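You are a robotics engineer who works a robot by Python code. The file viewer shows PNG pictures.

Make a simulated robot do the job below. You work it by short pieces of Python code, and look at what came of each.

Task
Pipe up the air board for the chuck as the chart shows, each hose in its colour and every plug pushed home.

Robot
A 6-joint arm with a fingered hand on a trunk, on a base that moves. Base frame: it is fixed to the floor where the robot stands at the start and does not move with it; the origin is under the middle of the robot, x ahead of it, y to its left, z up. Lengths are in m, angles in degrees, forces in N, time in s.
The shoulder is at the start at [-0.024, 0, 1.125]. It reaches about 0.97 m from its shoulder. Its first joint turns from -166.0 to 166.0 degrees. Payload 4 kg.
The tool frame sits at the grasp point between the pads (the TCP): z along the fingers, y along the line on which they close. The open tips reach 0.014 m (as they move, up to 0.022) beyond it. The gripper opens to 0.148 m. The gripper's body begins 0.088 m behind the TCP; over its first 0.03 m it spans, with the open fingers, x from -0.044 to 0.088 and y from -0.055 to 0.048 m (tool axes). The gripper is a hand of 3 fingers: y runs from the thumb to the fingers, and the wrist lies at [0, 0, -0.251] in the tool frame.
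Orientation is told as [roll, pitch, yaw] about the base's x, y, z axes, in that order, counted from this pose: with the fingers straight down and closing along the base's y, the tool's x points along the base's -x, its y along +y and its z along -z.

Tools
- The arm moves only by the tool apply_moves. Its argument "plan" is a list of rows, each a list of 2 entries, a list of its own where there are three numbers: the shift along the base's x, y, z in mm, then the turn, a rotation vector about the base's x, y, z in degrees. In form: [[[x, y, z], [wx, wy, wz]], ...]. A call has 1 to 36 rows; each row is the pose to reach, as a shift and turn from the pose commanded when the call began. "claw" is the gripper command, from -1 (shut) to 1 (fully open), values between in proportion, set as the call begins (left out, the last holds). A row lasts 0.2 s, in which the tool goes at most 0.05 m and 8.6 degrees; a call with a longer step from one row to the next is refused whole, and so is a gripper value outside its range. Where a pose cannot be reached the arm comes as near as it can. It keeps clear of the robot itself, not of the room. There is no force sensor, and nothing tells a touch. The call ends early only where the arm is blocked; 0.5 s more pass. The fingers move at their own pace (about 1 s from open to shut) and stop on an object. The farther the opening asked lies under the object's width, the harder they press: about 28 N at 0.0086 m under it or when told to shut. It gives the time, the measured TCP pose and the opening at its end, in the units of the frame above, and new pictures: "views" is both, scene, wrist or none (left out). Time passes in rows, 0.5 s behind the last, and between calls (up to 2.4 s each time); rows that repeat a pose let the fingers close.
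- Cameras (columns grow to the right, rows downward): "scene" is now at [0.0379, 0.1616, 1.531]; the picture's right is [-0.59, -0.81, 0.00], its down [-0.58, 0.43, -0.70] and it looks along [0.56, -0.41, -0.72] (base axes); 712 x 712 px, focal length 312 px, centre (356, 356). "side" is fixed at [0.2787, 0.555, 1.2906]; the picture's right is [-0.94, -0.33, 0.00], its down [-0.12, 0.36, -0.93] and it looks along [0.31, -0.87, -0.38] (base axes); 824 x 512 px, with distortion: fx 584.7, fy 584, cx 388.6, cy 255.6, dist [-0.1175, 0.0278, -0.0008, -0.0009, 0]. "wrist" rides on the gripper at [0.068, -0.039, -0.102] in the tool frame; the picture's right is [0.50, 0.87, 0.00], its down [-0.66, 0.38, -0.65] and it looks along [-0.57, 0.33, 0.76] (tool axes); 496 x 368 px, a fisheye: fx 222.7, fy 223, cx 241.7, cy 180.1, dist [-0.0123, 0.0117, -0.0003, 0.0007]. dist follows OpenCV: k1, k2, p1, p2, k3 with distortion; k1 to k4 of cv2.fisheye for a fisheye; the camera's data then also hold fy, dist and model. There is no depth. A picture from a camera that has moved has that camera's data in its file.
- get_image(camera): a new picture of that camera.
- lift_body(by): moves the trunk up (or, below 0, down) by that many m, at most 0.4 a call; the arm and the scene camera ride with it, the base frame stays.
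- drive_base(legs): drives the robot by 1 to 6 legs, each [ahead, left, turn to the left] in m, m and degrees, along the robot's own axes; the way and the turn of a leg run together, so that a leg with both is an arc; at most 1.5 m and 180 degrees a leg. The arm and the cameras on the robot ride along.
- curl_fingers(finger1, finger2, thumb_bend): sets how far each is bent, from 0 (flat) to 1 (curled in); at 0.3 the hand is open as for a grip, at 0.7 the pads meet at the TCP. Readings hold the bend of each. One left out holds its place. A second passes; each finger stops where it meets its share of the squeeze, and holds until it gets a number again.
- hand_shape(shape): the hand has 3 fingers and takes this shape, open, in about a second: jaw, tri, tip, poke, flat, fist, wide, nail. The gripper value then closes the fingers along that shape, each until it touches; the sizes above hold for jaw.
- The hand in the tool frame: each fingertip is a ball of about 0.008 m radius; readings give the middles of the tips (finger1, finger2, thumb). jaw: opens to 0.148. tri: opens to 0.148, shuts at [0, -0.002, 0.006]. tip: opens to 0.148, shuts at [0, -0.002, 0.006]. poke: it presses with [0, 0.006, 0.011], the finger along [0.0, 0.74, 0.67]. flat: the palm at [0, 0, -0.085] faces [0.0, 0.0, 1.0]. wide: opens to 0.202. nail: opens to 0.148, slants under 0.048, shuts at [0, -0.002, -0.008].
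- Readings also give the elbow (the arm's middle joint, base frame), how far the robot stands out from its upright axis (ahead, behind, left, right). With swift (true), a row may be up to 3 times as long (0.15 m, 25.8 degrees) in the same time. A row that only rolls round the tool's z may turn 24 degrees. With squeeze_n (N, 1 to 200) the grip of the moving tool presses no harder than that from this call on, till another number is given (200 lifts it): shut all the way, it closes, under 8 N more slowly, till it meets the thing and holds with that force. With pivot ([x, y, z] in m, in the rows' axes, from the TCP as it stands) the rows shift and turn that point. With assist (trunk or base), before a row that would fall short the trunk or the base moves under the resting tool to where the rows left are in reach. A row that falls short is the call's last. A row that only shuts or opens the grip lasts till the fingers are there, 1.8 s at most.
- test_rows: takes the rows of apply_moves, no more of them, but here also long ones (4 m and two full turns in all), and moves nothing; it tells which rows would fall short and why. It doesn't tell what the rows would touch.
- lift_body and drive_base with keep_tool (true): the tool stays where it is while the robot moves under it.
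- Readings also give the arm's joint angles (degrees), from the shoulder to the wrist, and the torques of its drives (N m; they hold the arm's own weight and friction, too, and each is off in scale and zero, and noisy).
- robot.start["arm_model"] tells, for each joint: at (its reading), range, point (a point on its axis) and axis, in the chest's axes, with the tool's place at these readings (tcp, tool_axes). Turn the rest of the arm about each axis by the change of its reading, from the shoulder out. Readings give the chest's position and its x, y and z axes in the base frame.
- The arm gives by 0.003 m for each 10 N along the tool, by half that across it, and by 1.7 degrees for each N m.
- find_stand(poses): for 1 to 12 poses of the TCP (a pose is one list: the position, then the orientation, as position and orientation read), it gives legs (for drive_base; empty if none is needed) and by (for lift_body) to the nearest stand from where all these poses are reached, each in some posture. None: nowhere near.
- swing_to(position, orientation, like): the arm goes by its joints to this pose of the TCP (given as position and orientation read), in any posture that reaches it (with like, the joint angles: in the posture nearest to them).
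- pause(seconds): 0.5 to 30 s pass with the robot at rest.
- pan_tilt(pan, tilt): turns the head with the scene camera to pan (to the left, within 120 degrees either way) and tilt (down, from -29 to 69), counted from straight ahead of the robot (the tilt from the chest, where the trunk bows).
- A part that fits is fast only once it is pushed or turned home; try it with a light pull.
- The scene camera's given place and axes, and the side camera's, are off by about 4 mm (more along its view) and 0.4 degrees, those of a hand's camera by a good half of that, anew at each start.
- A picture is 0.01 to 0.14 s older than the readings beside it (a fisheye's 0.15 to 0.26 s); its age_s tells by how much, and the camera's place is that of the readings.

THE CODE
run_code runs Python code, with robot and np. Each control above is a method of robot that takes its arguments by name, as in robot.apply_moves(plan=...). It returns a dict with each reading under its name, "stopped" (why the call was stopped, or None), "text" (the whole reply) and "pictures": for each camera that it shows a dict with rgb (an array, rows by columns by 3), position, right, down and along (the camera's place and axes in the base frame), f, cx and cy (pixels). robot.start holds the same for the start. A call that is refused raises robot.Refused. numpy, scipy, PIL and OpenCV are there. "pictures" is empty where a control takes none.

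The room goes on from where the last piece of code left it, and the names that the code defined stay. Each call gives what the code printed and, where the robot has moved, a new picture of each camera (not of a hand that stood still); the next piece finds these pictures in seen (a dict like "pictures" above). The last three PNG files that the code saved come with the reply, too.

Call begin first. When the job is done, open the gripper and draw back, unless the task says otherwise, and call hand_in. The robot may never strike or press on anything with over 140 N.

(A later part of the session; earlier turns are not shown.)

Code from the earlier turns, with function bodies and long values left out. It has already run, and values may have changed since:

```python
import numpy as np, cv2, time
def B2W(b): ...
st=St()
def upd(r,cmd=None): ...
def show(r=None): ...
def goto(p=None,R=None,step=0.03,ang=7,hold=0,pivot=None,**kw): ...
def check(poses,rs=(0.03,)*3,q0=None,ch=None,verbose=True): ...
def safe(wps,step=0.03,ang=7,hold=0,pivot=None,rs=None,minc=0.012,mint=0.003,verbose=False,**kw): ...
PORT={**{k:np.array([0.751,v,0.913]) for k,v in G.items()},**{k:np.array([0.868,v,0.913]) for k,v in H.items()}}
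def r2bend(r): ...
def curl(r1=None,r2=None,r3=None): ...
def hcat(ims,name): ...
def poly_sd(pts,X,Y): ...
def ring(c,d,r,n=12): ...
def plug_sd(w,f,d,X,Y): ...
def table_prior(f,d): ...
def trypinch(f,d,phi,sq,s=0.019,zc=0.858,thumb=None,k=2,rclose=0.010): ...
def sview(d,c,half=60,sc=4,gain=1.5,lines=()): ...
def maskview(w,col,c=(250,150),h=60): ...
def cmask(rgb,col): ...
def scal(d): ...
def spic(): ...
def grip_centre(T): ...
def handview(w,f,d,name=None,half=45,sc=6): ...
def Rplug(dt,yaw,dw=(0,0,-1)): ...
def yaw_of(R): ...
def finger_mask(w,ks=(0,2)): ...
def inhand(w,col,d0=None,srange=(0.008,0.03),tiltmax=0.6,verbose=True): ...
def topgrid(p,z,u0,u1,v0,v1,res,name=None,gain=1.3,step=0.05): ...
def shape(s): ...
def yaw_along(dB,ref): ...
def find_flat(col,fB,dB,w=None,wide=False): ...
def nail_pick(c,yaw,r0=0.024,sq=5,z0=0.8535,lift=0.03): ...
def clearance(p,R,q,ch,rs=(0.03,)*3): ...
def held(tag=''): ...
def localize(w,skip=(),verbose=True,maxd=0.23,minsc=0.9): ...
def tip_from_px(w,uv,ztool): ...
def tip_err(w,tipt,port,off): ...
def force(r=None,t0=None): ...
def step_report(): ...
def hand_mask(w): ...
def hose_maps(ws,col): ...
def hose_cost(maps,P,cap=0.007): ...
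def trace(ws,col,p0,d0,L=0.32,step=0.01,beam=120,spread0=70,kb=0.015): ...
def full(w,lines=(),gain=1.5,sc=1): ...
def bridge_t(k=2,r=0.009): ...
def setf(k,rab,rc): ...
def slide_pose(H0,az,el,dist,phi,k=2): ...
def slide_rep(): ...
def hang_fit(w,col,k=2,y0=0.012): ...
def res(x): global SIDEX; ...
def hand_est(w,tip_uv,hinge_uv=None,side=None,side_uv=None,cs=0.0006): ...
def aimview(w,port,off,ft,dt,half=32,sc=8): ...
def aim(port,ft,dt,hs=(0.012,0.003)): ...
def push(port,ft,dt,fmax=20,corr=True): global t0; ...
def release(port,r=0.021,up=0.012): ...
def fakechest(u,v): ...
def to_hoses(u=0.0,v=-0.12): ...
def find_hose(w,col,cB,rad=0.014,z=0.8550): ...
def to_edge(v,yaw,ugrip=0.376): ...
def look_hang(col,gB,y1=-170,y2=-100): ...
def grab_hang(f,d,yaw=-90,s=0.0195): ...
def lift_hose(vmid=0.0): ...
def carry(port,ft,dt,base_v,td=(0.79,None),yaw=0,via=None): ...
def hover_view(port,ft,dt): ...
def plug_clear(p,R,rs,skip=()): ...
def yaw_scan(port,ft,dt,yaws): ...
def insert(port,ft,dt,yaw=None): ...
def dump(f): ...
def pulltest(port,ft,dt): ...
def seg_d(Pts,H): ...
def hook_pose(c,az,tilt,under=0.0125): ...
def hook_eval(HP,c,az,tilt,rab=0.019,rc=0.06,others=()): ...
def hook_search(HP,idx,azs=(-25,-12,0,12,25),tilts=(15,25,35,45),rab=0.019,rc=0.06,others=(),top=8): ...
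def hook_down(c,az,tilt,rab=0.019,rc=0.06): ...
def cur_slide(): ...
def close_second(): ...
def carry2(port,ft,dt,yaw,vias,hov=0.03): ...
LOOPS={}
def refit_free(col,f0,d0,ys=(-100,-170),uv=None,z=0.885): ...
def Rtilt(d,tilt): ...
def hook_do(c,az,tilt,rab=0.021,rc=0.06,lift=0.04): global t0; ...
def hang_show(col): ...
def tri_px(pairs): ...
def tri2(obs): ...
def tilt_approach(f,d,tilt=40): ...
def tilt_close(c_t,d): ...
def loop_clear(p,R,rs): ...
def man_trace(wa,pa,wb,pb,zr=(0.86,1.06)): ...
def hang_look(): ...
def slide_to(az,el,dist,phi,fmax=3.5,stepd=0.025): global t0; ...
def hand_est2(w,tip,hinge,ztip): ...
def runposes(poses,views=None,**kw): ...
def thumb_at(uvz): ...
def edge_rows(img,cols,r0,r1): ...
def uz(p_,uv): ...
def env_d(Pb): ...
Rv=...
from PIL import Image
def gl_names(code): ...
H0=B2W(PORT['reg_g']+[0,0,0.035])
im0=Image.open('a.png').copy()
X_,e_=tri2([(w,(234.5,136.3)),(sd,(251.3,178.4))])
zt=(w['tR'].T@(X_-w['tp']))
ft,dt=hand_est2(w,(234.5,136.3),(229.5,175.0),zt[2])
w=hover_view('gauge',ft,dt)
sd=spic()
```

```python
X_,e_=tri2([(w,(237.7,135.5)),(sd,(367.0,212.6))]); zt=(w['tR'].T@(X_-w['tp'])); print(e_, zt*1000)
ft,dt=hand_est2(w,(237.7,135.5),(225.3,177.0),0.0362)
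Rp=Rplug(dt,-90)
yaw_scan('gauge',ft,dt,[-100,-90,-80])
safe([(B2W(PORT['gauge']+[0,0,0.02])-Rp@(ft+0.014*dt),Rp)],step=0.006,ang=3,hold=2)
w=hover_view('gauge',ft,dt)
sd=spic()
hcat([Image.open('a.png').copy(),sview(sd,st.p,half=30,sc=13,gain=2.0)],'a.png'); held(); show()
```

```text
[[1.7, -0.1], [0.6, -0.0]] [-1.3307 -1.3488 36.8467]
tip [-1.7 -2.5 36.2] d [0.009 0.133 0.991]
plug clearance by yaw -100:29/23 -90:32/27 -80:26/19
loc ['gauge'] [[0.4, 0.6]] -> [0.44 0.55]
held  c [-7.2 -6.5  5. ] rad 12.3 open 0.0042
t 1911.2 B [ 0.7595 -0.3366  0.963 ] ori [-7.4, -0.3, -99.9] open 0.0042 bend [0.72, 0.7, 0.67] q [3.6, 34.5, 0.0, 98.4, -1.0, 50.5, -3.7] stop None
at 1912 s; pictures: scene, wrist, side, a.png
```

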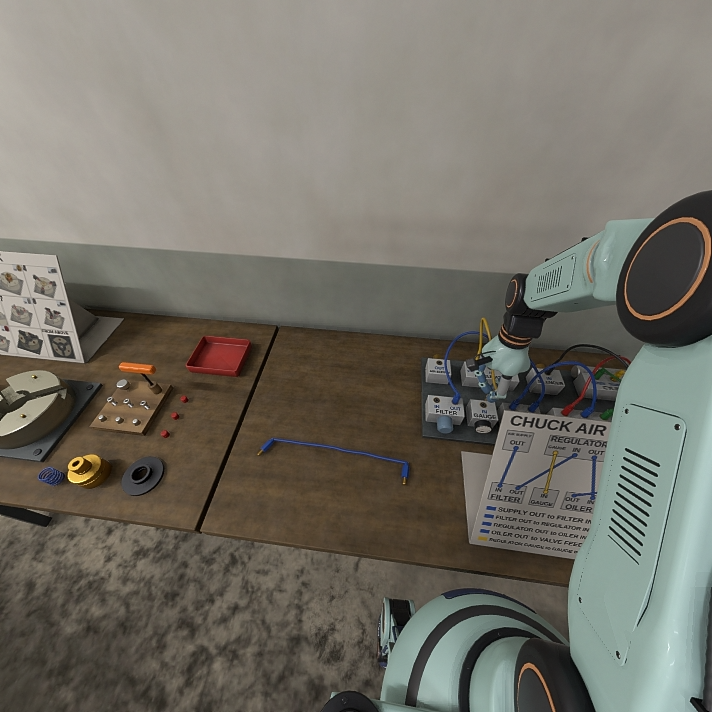

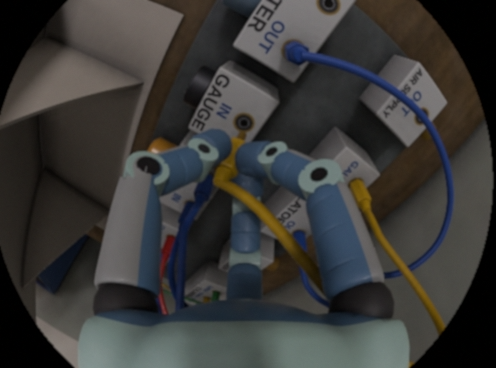

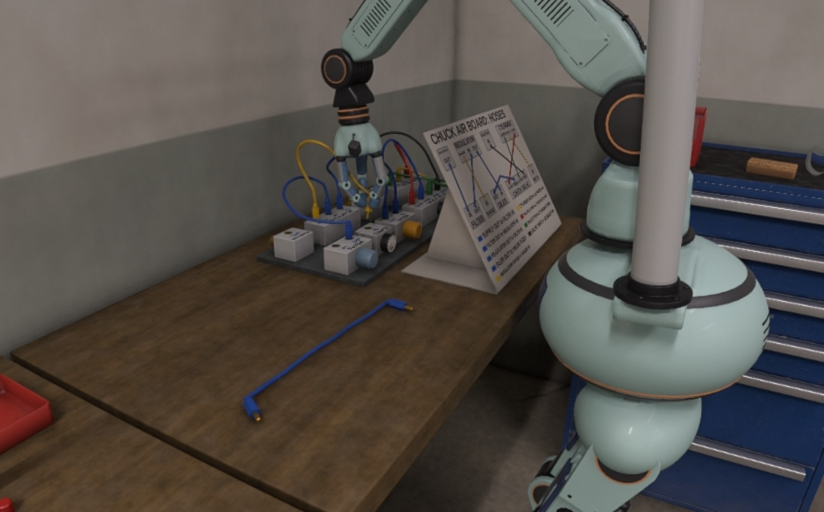

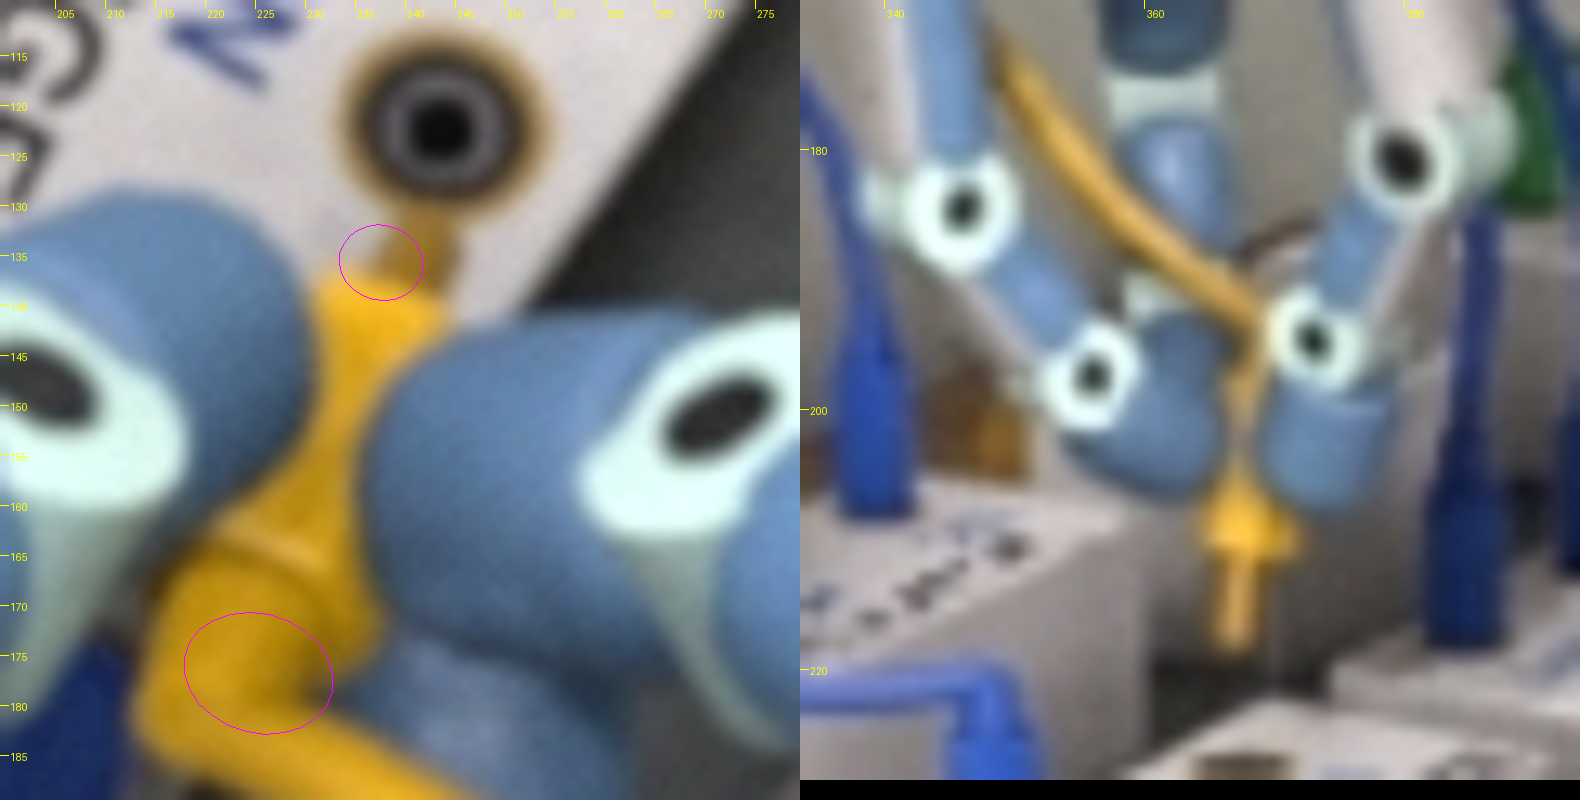

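```python
w_old=w
w=hover_view('gauge',ft,dt)
sd=spic()
hcat([Image.open('a.png').copy(),sview(sd,st.p,half=30,sc=13,gain=2.0)],'a.png'); print(w['tips']*1000, w_old['tips']*1000)
X_,e_=tri2([(w,(242.0,133.6)),(sd,(367.0,218.3))]); zt=(w['tR'].T@(X_-w['tp'])); print(e_, zt*1000)
_f,_d=hand_est2(w,(242.0,133.6),(219.8,180.0),0.036)
```

```text
loc ['gauge'] [[0.1, 0.1]] -> [0.14 0.13]
[[ 0.9  2.   6.3]
 [-6.6  1.5  9.1]
 [ 0.3 -7.3  7.4]] [[  1.7   2.1   2.7]
 [ -5.2   5.6   4.5]
 [  0.1 -16.5   7.7]]
[[-0.2, 0.0], [-0.0, 0.0]] [ 0.3205 -0.3049 37.8189]
tip [ 1.3 -0.7 36. ] d [0.151 0.195 0.969]
at 1915 s; pictures: scene, wrist, side, a.png
```

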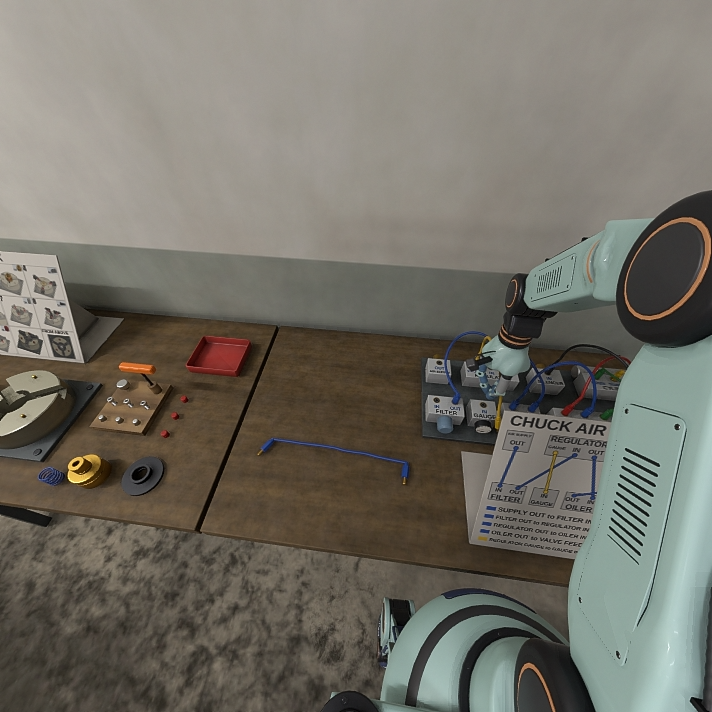

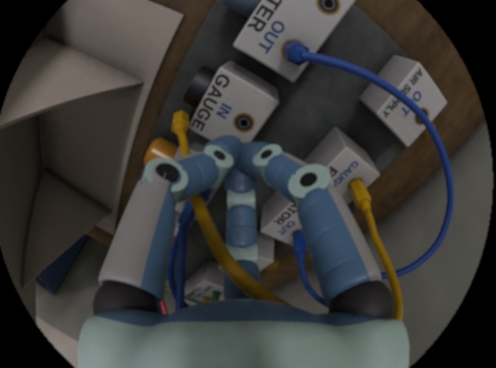

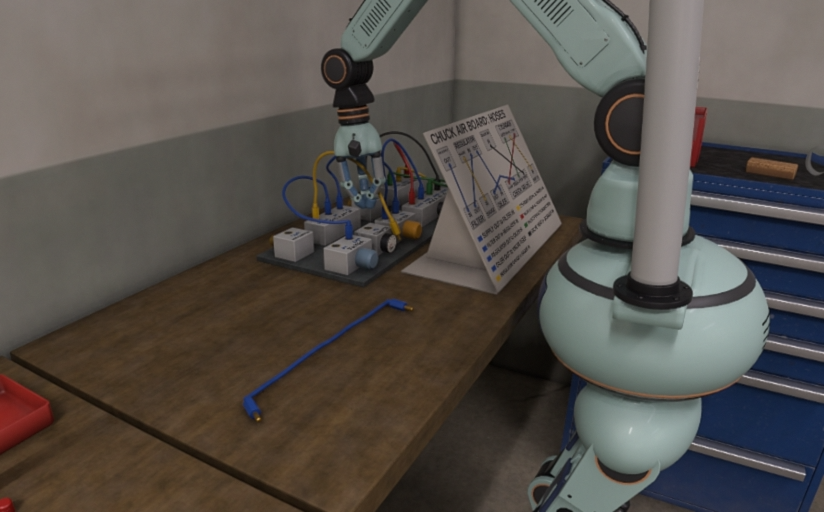

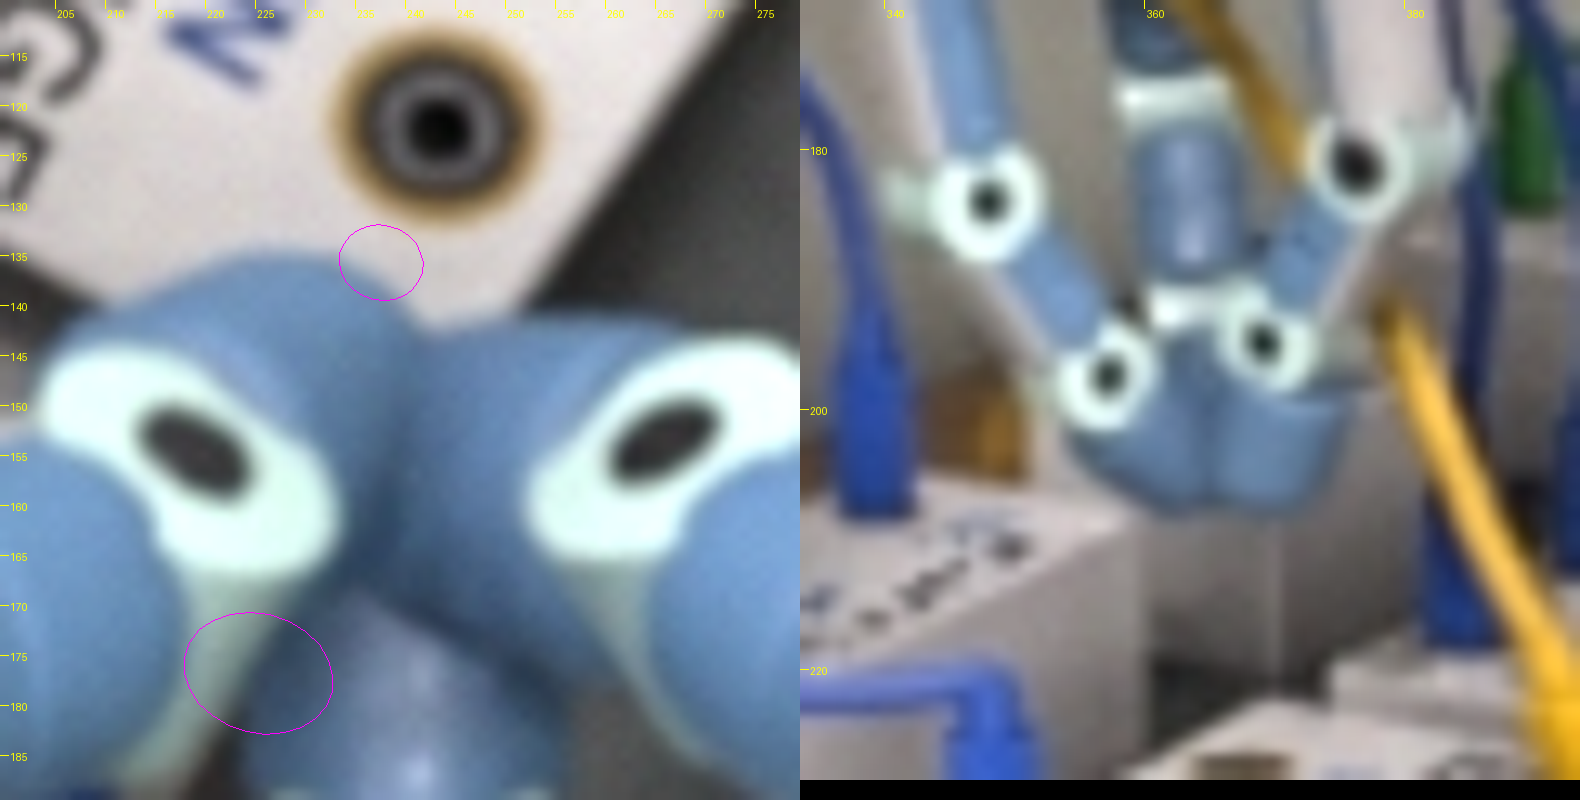

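```python
print(cur_slide())
t0=np.array(st.r['joint torques'])
goto(B2W([0.765,-0.335,1.02]),Rv(-90),step=0.008,hold=1); print(force(t0=t0))
t0=np.array(st.r['joint torques'])
goto(B2W([0.775,-0.33,1.085]),Rv(-90),step=0.008,hold=2); print(force(t0=t0)); print(cur_slide())
sd=spic(); sview(sd,B2W([0.78,-0.33,1.0]),half=70,sc=6).save('a.png'); show()
```

```text
(np.float64(-176.39235079127243), np.float64(7.313090665458448), np.float64(0.11039091143898407))
[0.6633 0.2907 0.0071]
[ 1.9743 -0.042  -6.1929]
(np.float64(-178.06434305957097), np.float64(55.66935116022413), np.float64(0.16674805611012056))
t 1921.0 B [ 0.7754 -0.3316  1.0851] ori [-0.5, 0.0, -99.8] open 0.0 bend [0.72, 0.69, 0.7] q [3.5, 22.1, 0.0, 96.1, 0.3, 58.2, -4.5] stop None
at 1921 s; pictures: scene, wrist, side, a.png
```

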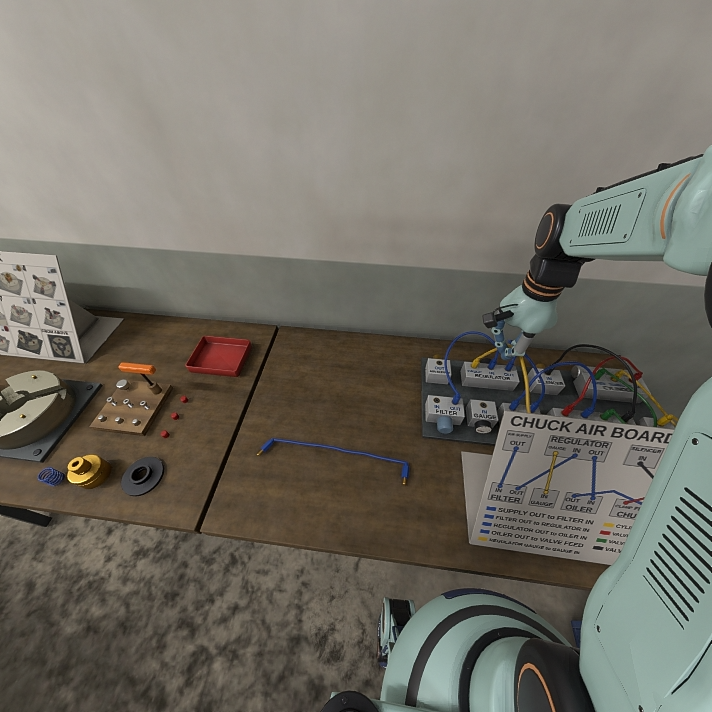

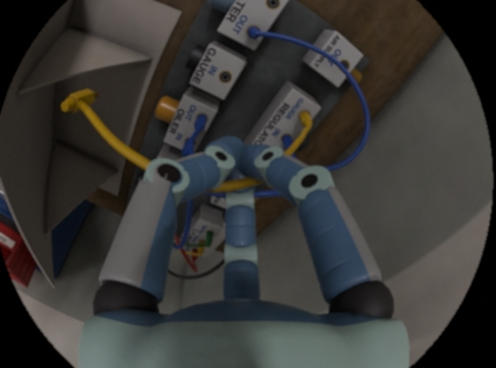

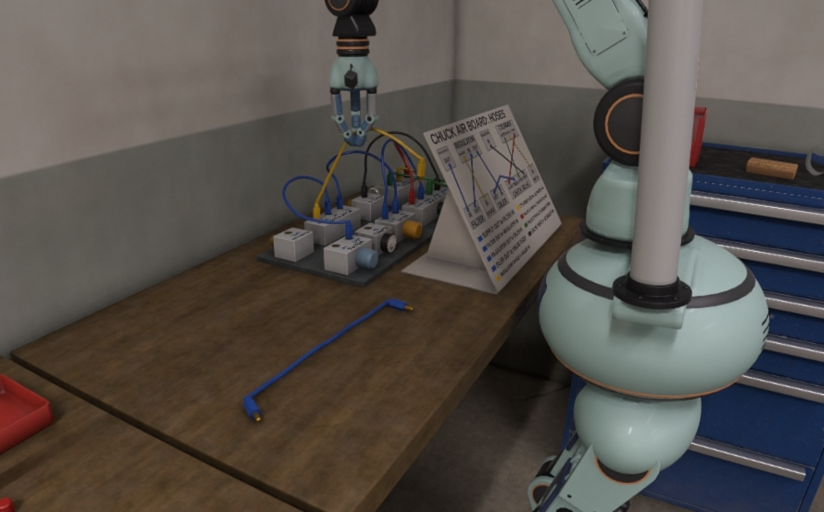

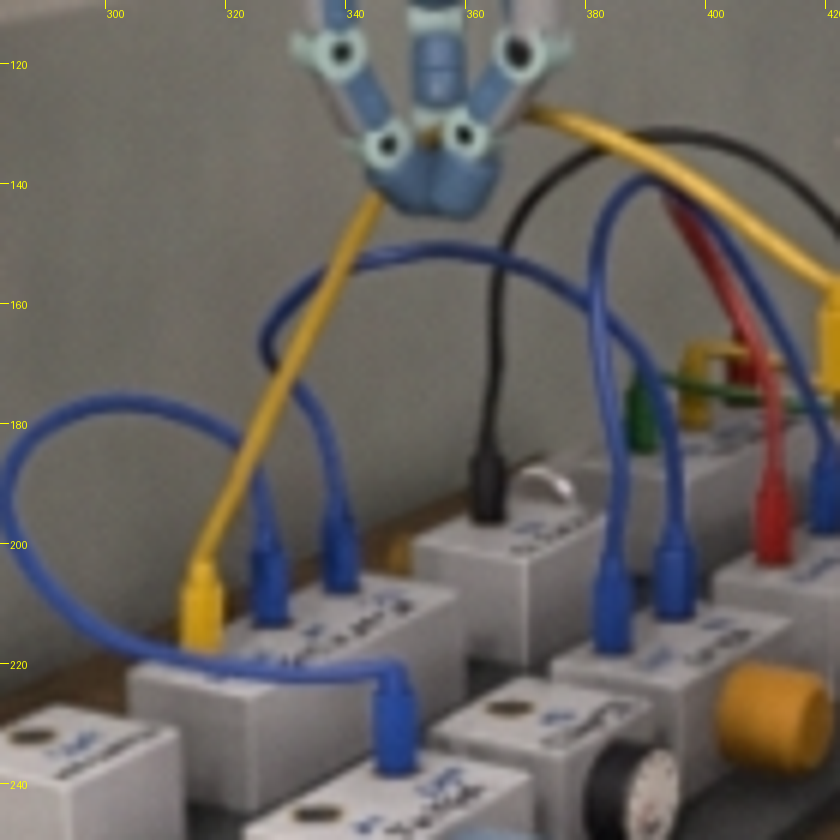

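```python
t0=np.array(st.r['joint torques'])
p_,R_=slide_pose(H0,181,55,0.152,3); goto(p_,R_,step=0.006,hold=1); print(force(t0=t0))
wps=[slide_pose(H0,az_,el_,0.152,ph_) for az_,el_,ph_ in ((165,54,8),(148,52,14),(130,48,20),(115,42,26),(108,34,32))]
safe(wps,step=0.012,ang=5,hold=2)
print(force(t0=t0)); show()
```

```text
[-3.0771 -0.1961  5.6183]
[-2.5154 -1.9549  0.6913]
t 1928.9 B [ 0.8332 -0.2101  1.0345] ori [-32.3, 0.0, -172.0] open 0.0 bend [0.72, 0.69, 0.7] q [3.5, 42.3, 0.0, 76.0, 31.3, 73.6, 54.6] stop None
at 1929 s; pictures: scene, wrist, side
```

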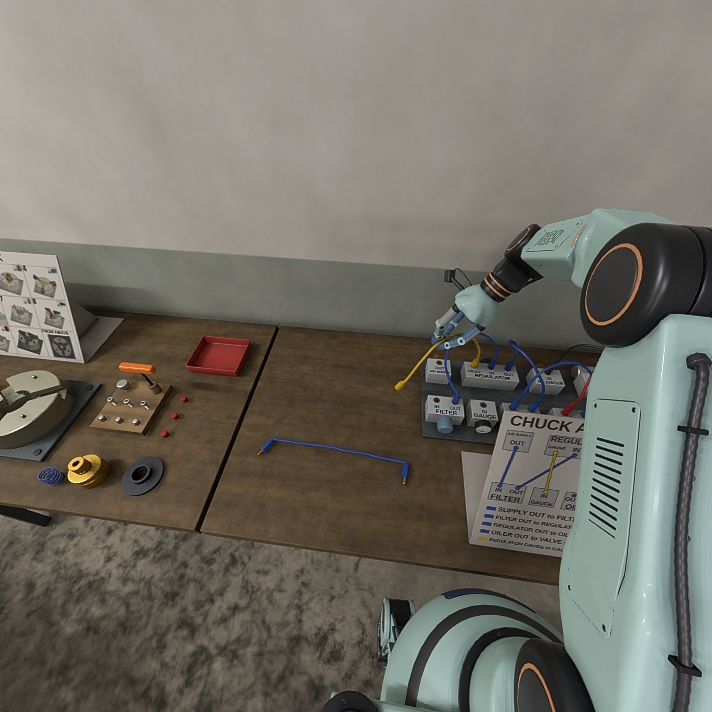

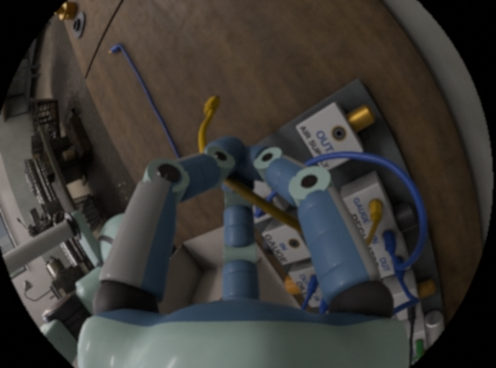

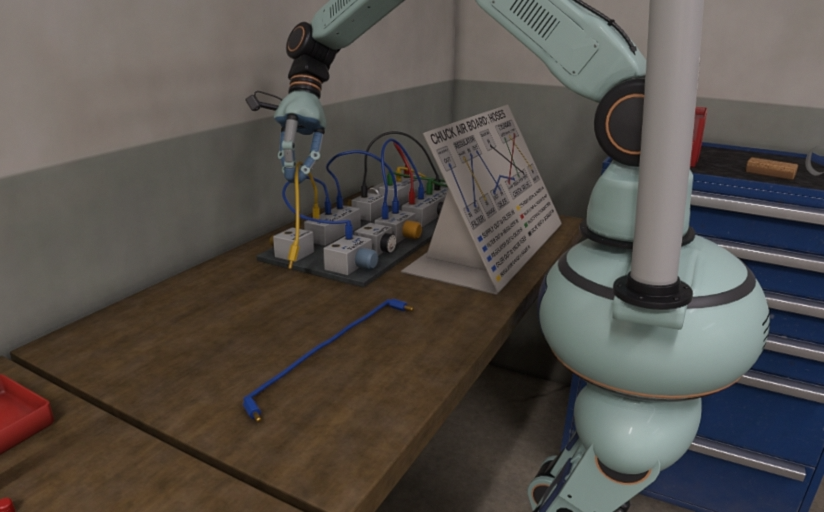

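```python
dump(setf); dump(curl)
goto(squeeze_n=6,hold=1)
r_=robot.curl_fingers(finger1=0.695,finger2=0.695,thumb_bend=float(r2bend(0.044))); upd(r_,(st.cp,st.cR)); print(st.r['fingertips'])
r_=robot.curl_fingers(finger1=0.712,finger2=0.712); upd(r_,(st.cp,st.cR)); print(st.r['fingertips'])
w=hang_look(); show()
```

```text
rab <build_list> 3 <binary_op *> =>rs, rc rs, k =>_SUBSCR curl + NULL rs ()0 <return_value>

 <build_map> =>k 
 zip + NULL ('finger1', 'finger2', 'thumb_bend') r1, r2 r3 <build_tuple> ()2 <get_iter> <for_iter to L3> <unpack_sequenc> =>n, r 
 r <pop_jump_if_no to L2> <jump_backward to L1> r2bend + NULL r ()1 k, n =>_SUBSCR <jump_backward to L1> 
 <end_for> 
 robot curl_fingers () <build_map> k <dict_merge> ()1 =>r upd + NULL r st cp st cR <build_tuple> ()2 r <return_value>
[[0.0072, 0.0049, 0.005], [-0.0121, 0.0068, 0.0094], [-0.0004, -0.0171, 0.0066]]
[[0.0058, 0.0031, 0.0048], [-0.0081, 0.0032, 0.006], [-0.0003, -0.0303, 0.0051]]
t 1935.8 B [ 0.8331 -0.21    1.0345] ori [-32.3, 0.1, -172.0] open 0.0308 bend [0.71, 0.7, 0.51] q [3.5, 42.3, 0.0, 76.0, 31.3, 73.6, 54.5] stop None
at 1936 s; pictures: scene, wrist, side, a.png
```

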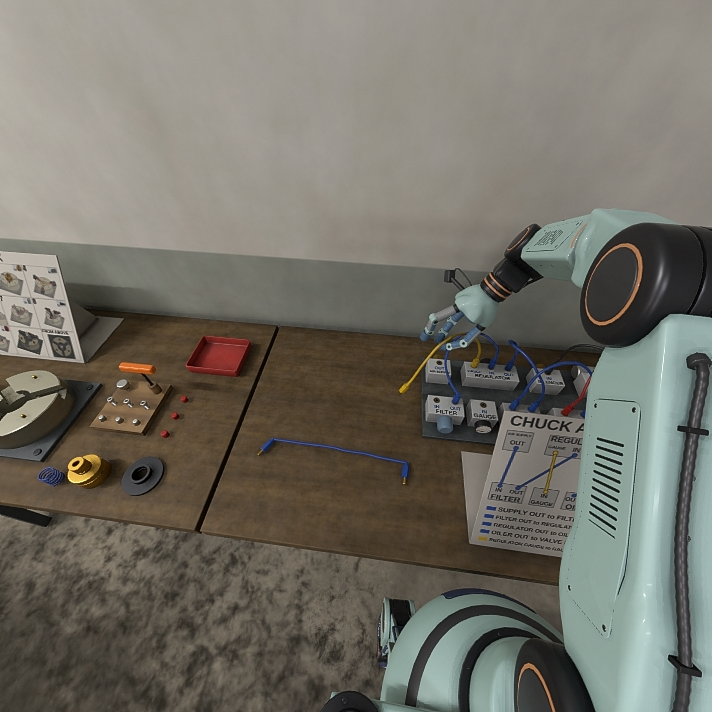

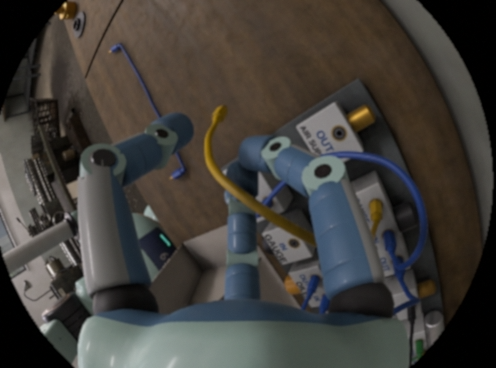

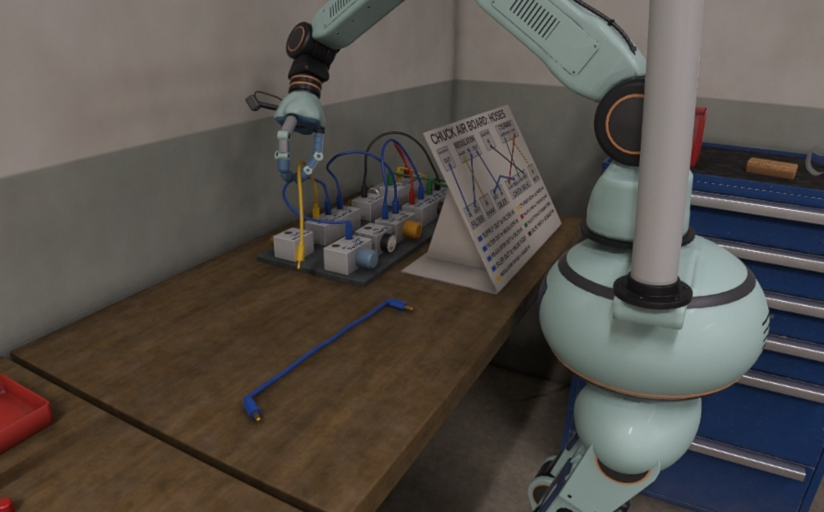

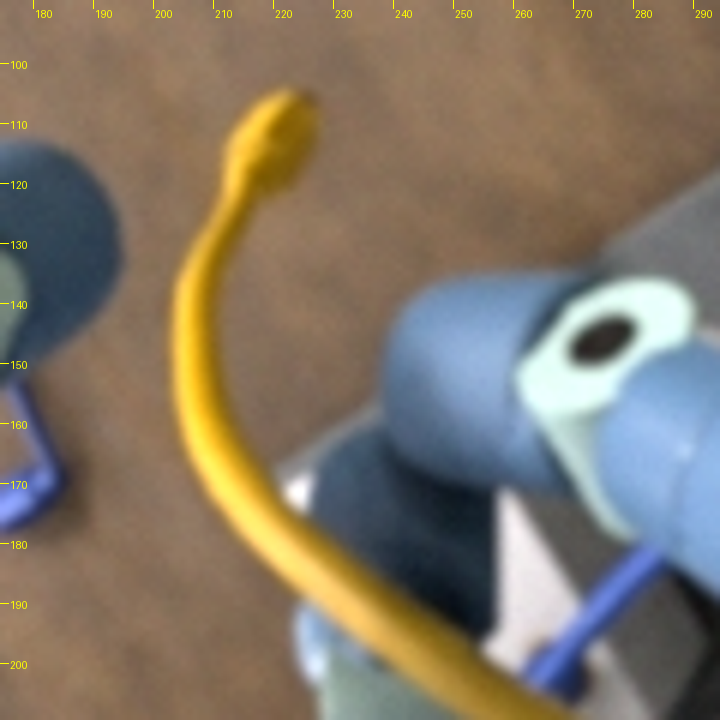

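```python
ok=slide_to(120,28,0.175,35,fmax=4,stepd=0.012)
if ok: ok=slide_to(120,27,0.21,35,fmax=4,stepd=0.012)
w=hang_look(); show()
```

```text
d 0.162 dF [ 0.7 -0.4 -0.2] | d 0.174 dF [ 0.5 -0.5 -0.1] | 
d 0.185 dF [-0.3 -0.1  0.6] | d 0.197 dF [ 0.1 -0.3 -0.1] | d 0.208 dF [0.2 0.  0.1] | 
t 1941.6 B [ 0.779  -0.1675  1.0434] ori [-35.1, -0.2, -160.2] open 0.0331 bend [0.71, 0.7, 0.5] q [-1.0, 38.6, 0.0, 82.8, 30.9, 76.1, 47.2] stop None
at 1942 s; pictures: scene, wrist, side, a.png
```

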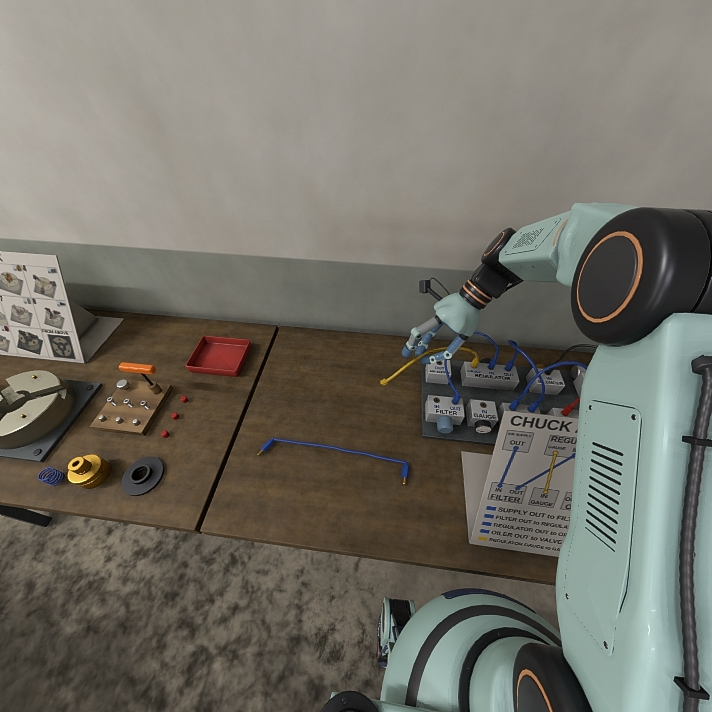

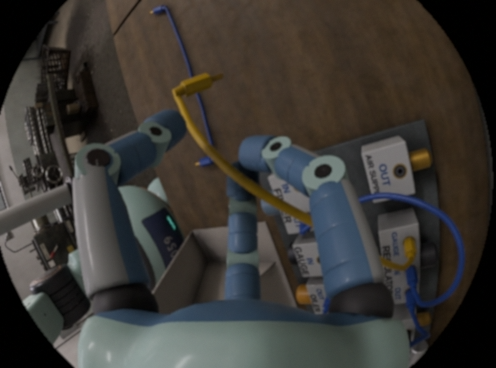

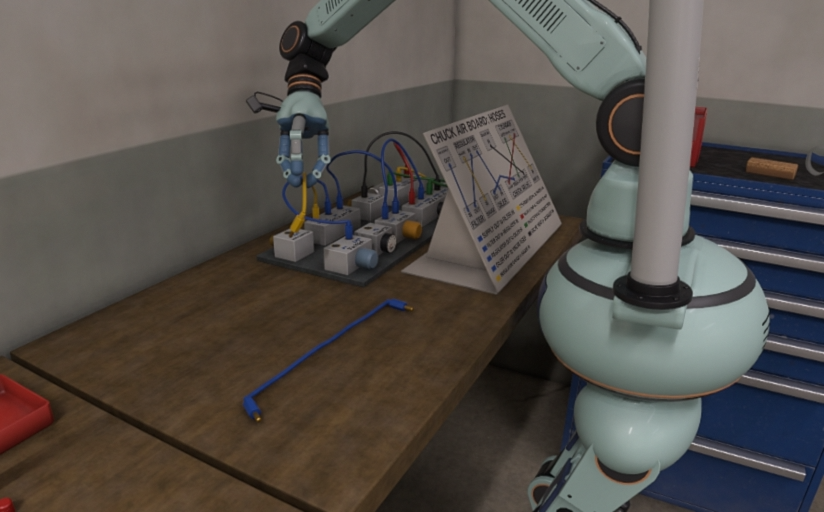

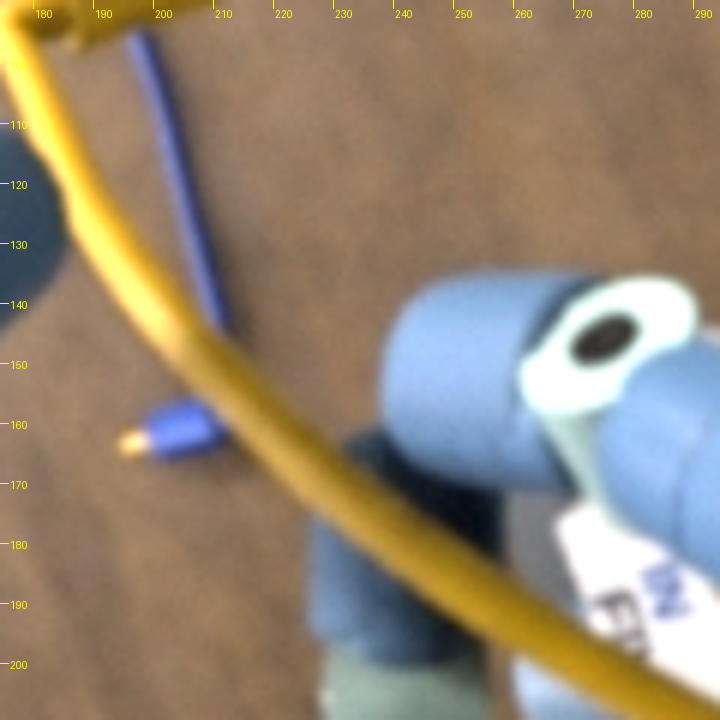

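```python
ok=slide_to(116,27,0.245,35,fmax=4,stepd=0.018)
if ok: ok=slide_to(114,28,0.275,15,fmax=4,stepd=0.018)
w=hang_look(); im0=Image.open('a.png').copy()
if ok: ok=slide_to(114,28,0.288,15,fmax=4.5)
if ok: ok=slide_to(114,28,0.294,0,fmax=4.5)
goto(hold=4)
w=hang_look(); hcat([im0,Image.open('a.png').copy()],'a.png'); show(); print(cur_slide(), st.r['fingertips'])
```

```text
d 0.226 dF [-0.4 -0.   0.2] | d 0.244 dF [-0.1  0.2 -0.6] | 
d 0.260 dF [-0.5  0.2  1.3] | d 0.274 dF [-0.4 -2.1  0.6] | 
d 0.287 dF [-0.7  1.9  1.2] | 
d 0.289 dF [-0.6  0.1  0.1] | d 0.292 dF [-0.8  0.7  0.6] | 
t 1951.9 B [ 0.7655 -0.0893  1.0867] ori [-0.1, 0.1, -165.9] open 0.0338 bend [0.7, 0.7, 0.5] q [-23.6, 26.3, 0.0, 89.4, -1.7, 60.4, 89.6] stop None
(np.float64(114.00000000000001), np.float64(27.99999999999999), np.float64(0.29400000000000004)) [[0.0067, 0.0028, 0.0052], [-0.0073, 0.0036, 0.0051], [-0.0002, -0.045, 0.0065]]
at 1952 s; pictures: scene, wrist, side, a.png
```

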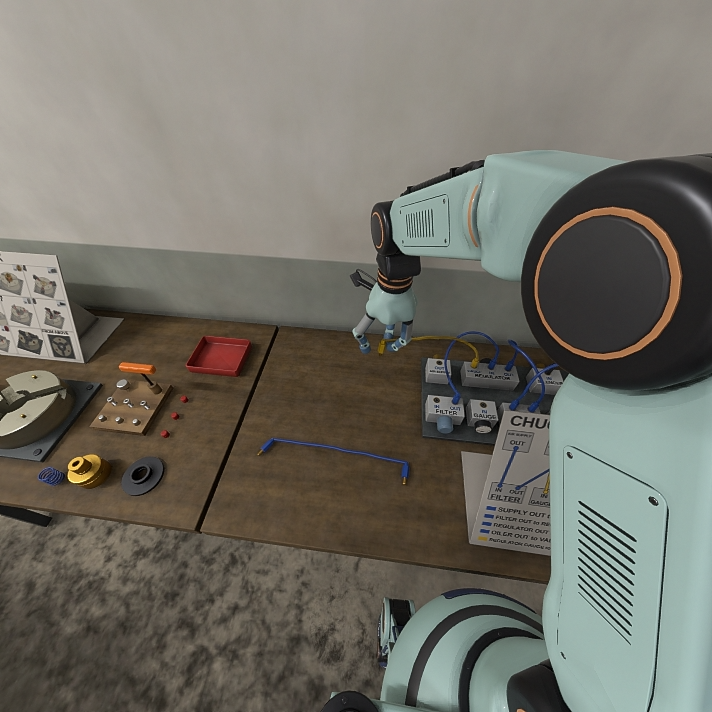

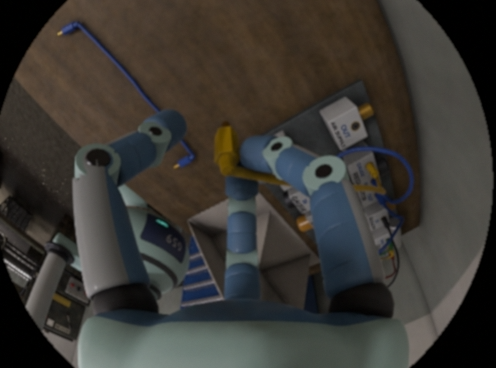

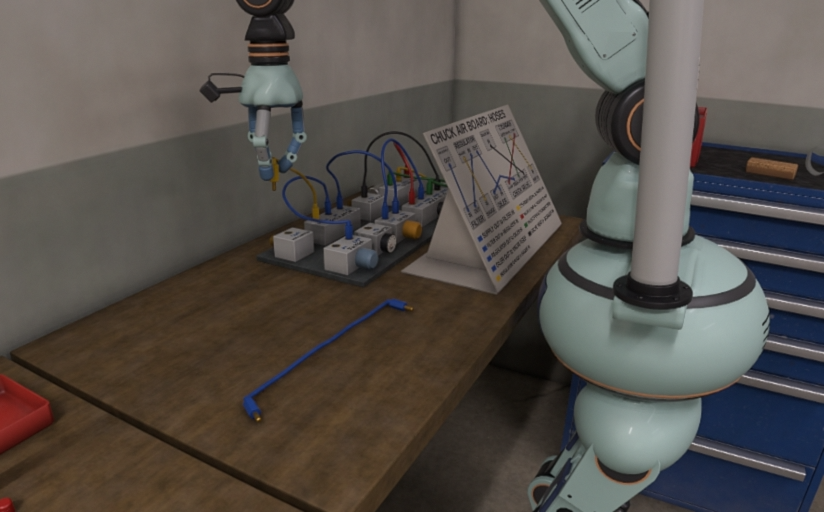

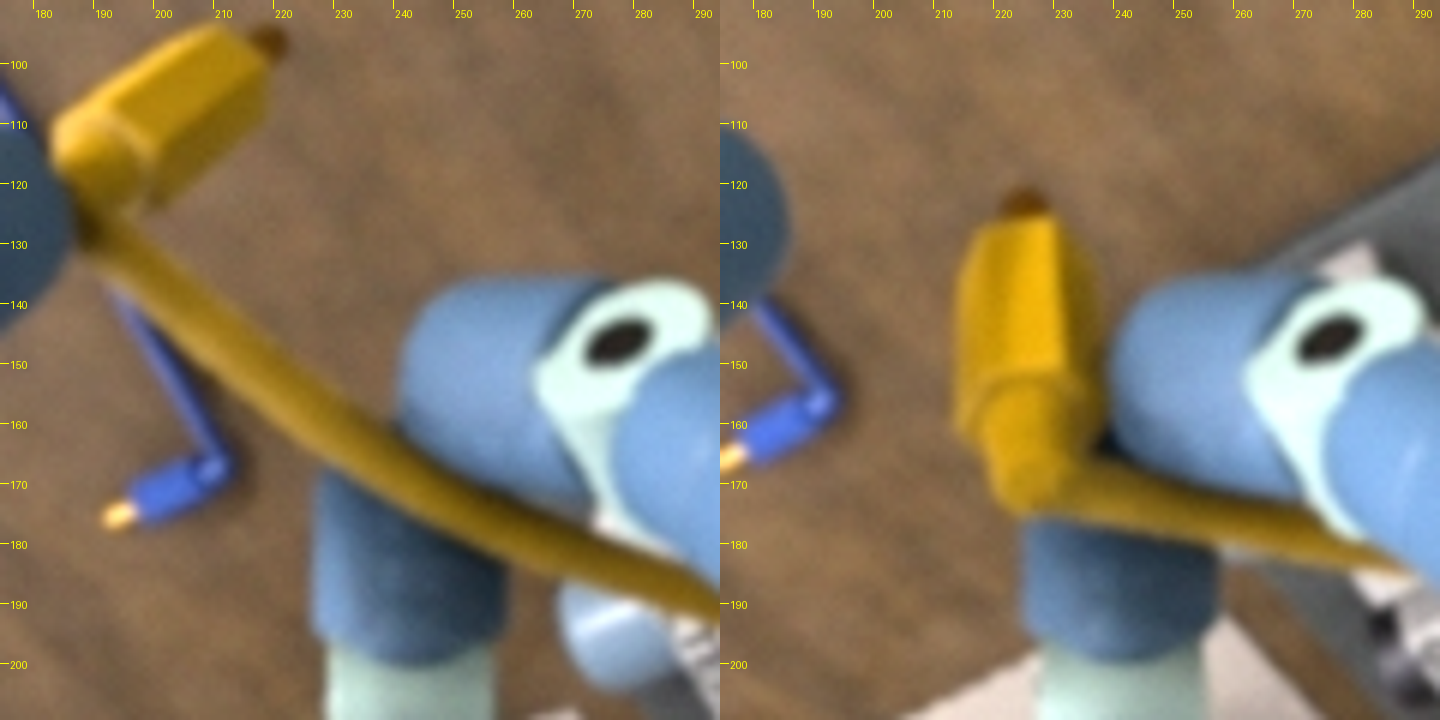

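```python
def tipsmm(): return (np.array(st.r['fingertips'])*1000).round(1).tolist()
def thumb_in(n=5):
    for j in range(n):
        r_=robot.curl_fingers(thumb_bend=0.71); upd(r_,(st.cp,st.cR)); print(tipsmm())
        if st.r['fingertips'][2][1]>-0.0245: break
thumb_in()
w=hang_look(); im0=Image.open('a.png').copy()
print(r2bend(0.0115),r2bend(0.0125))
b_=float(r2bend(0.0115))
r_=robot.curl_fingers(finger1=b_,finger2=b_); upd(r_,(st.cp,st.cR)); print(tipsmm())
goto(hold=3); print(tipsmm())
w=hang_look(); hcat([im0,Image.open('a.png').copy()],'a.png'); show()
```

```text
[[6.7, 2.8, 5.2], [-7.3, 3.6, 5.1], [-0.4, -35.5, 9.1]]
[[6.6, 4.5, 4.5], [-6.5, 4.6, 6.5], [0.3, -22.1, 8.5]]
0.6815789473684211 0.6757500000000001
[[9.6, 6.9, 5.8], [-10.0, 6.3, 4.9], [-0.4, -21.5, 9.7]]
[[9.3, 4.6, 4.7], [-10.8, 5.1, 4.7], [0.1, -21.8, 9.9]]
t 1957.6 B [ 0.7655 -0.0893  1.0868] ori [-0.1, 0.1, -165.9] open 0.0142 bend [0.69, 0.69, 0.67] q [-23.6, 26.3, 0.0, 89.4, -1.7, 60.4, 89.6] stop None
at 1958 s; pictures: scene, wrist, side, a.png
```

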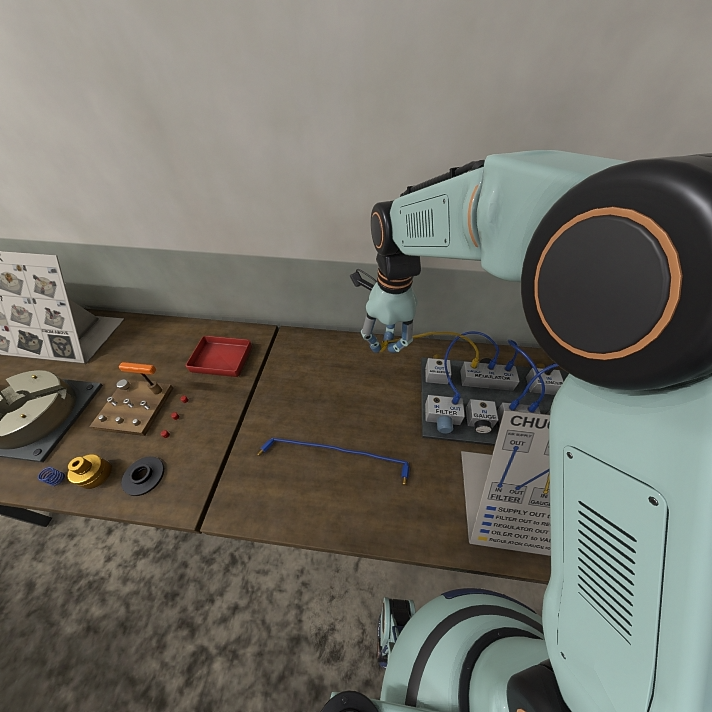

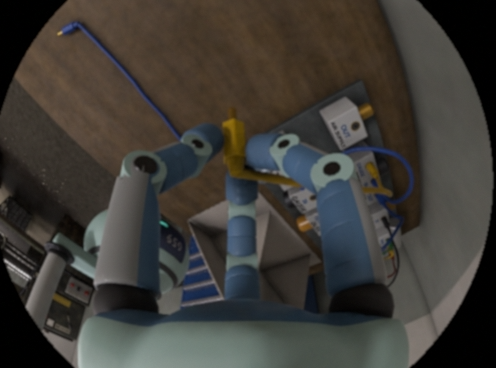

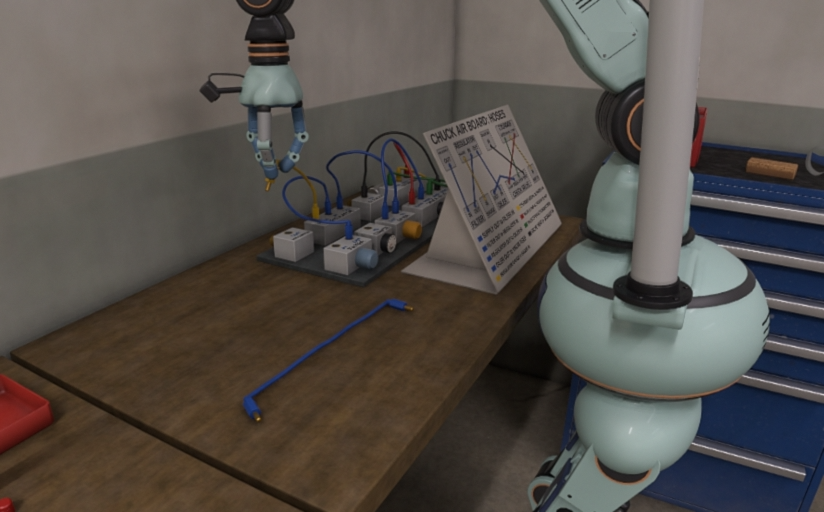

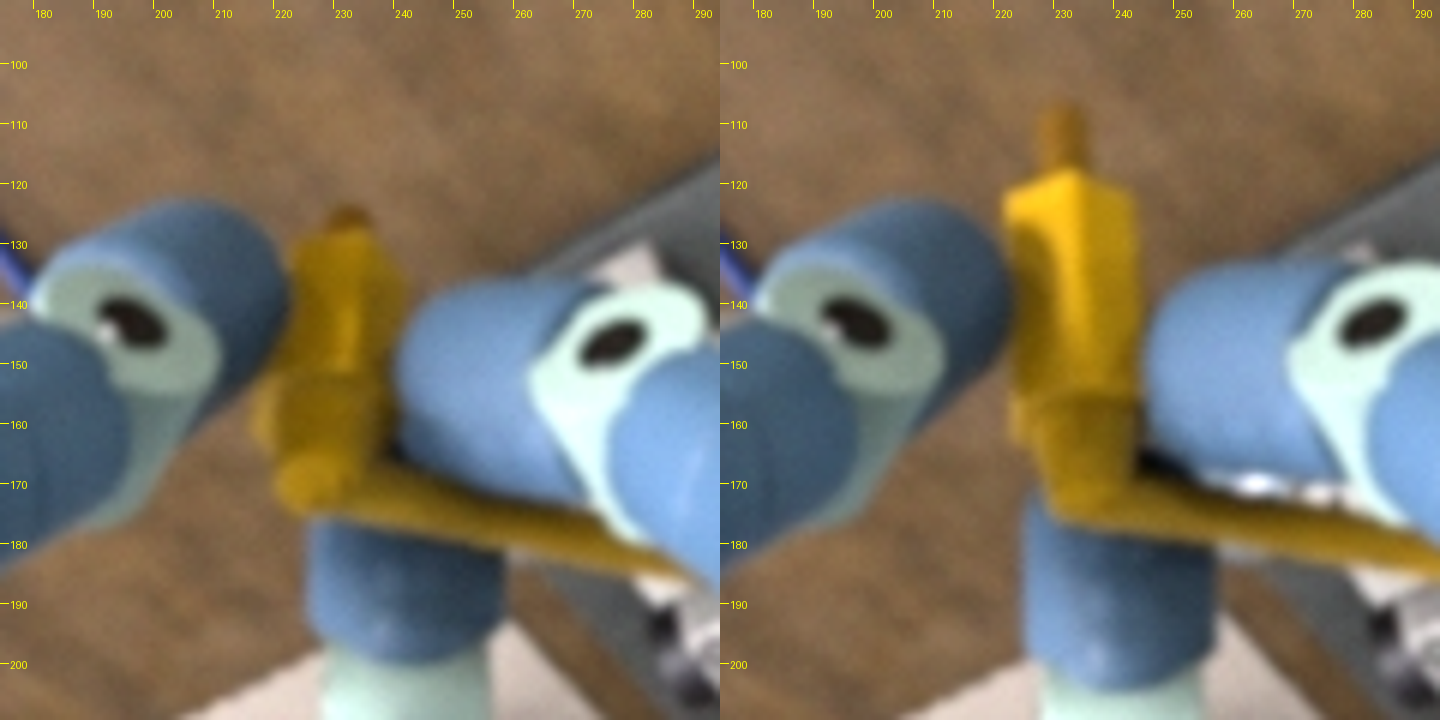

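```python
r_=robot.curl_fingers(thumb_bend=float(r2bend(0.03))); upd(r_,(st.cp,st.cR)); print(tipsmm())
goto(hold=5); print(tipsmm())
w=hang_look(); sd=spic()
hcat([Image.open('a.png').copy(),sview(sd,st.p,half=26,sc=12,gain=2.0)],'a.png'); show()
```

```text
[[8.7, 5.4, 4.9], [-9.6, 6.0, 5.4], [0.8, -32.6, 8.8]]
[[8.7, 5.4, 4.9], [-9.6, 6.0, 5.4], [0.0, -39.1, 8.8]]
t 1960.5 B [ 0.7655 -0.0893  1.0868] ori [-0.1, 0.1, -165.9] open 0.0301 bend [0.69, 0.68, 0.57] q [-23.6, 26.3, 0.0, 89.4, -1.7, 60.4, 89.6] stop None
at 1961 s; pictures: scene, wrist, side, a.png
```

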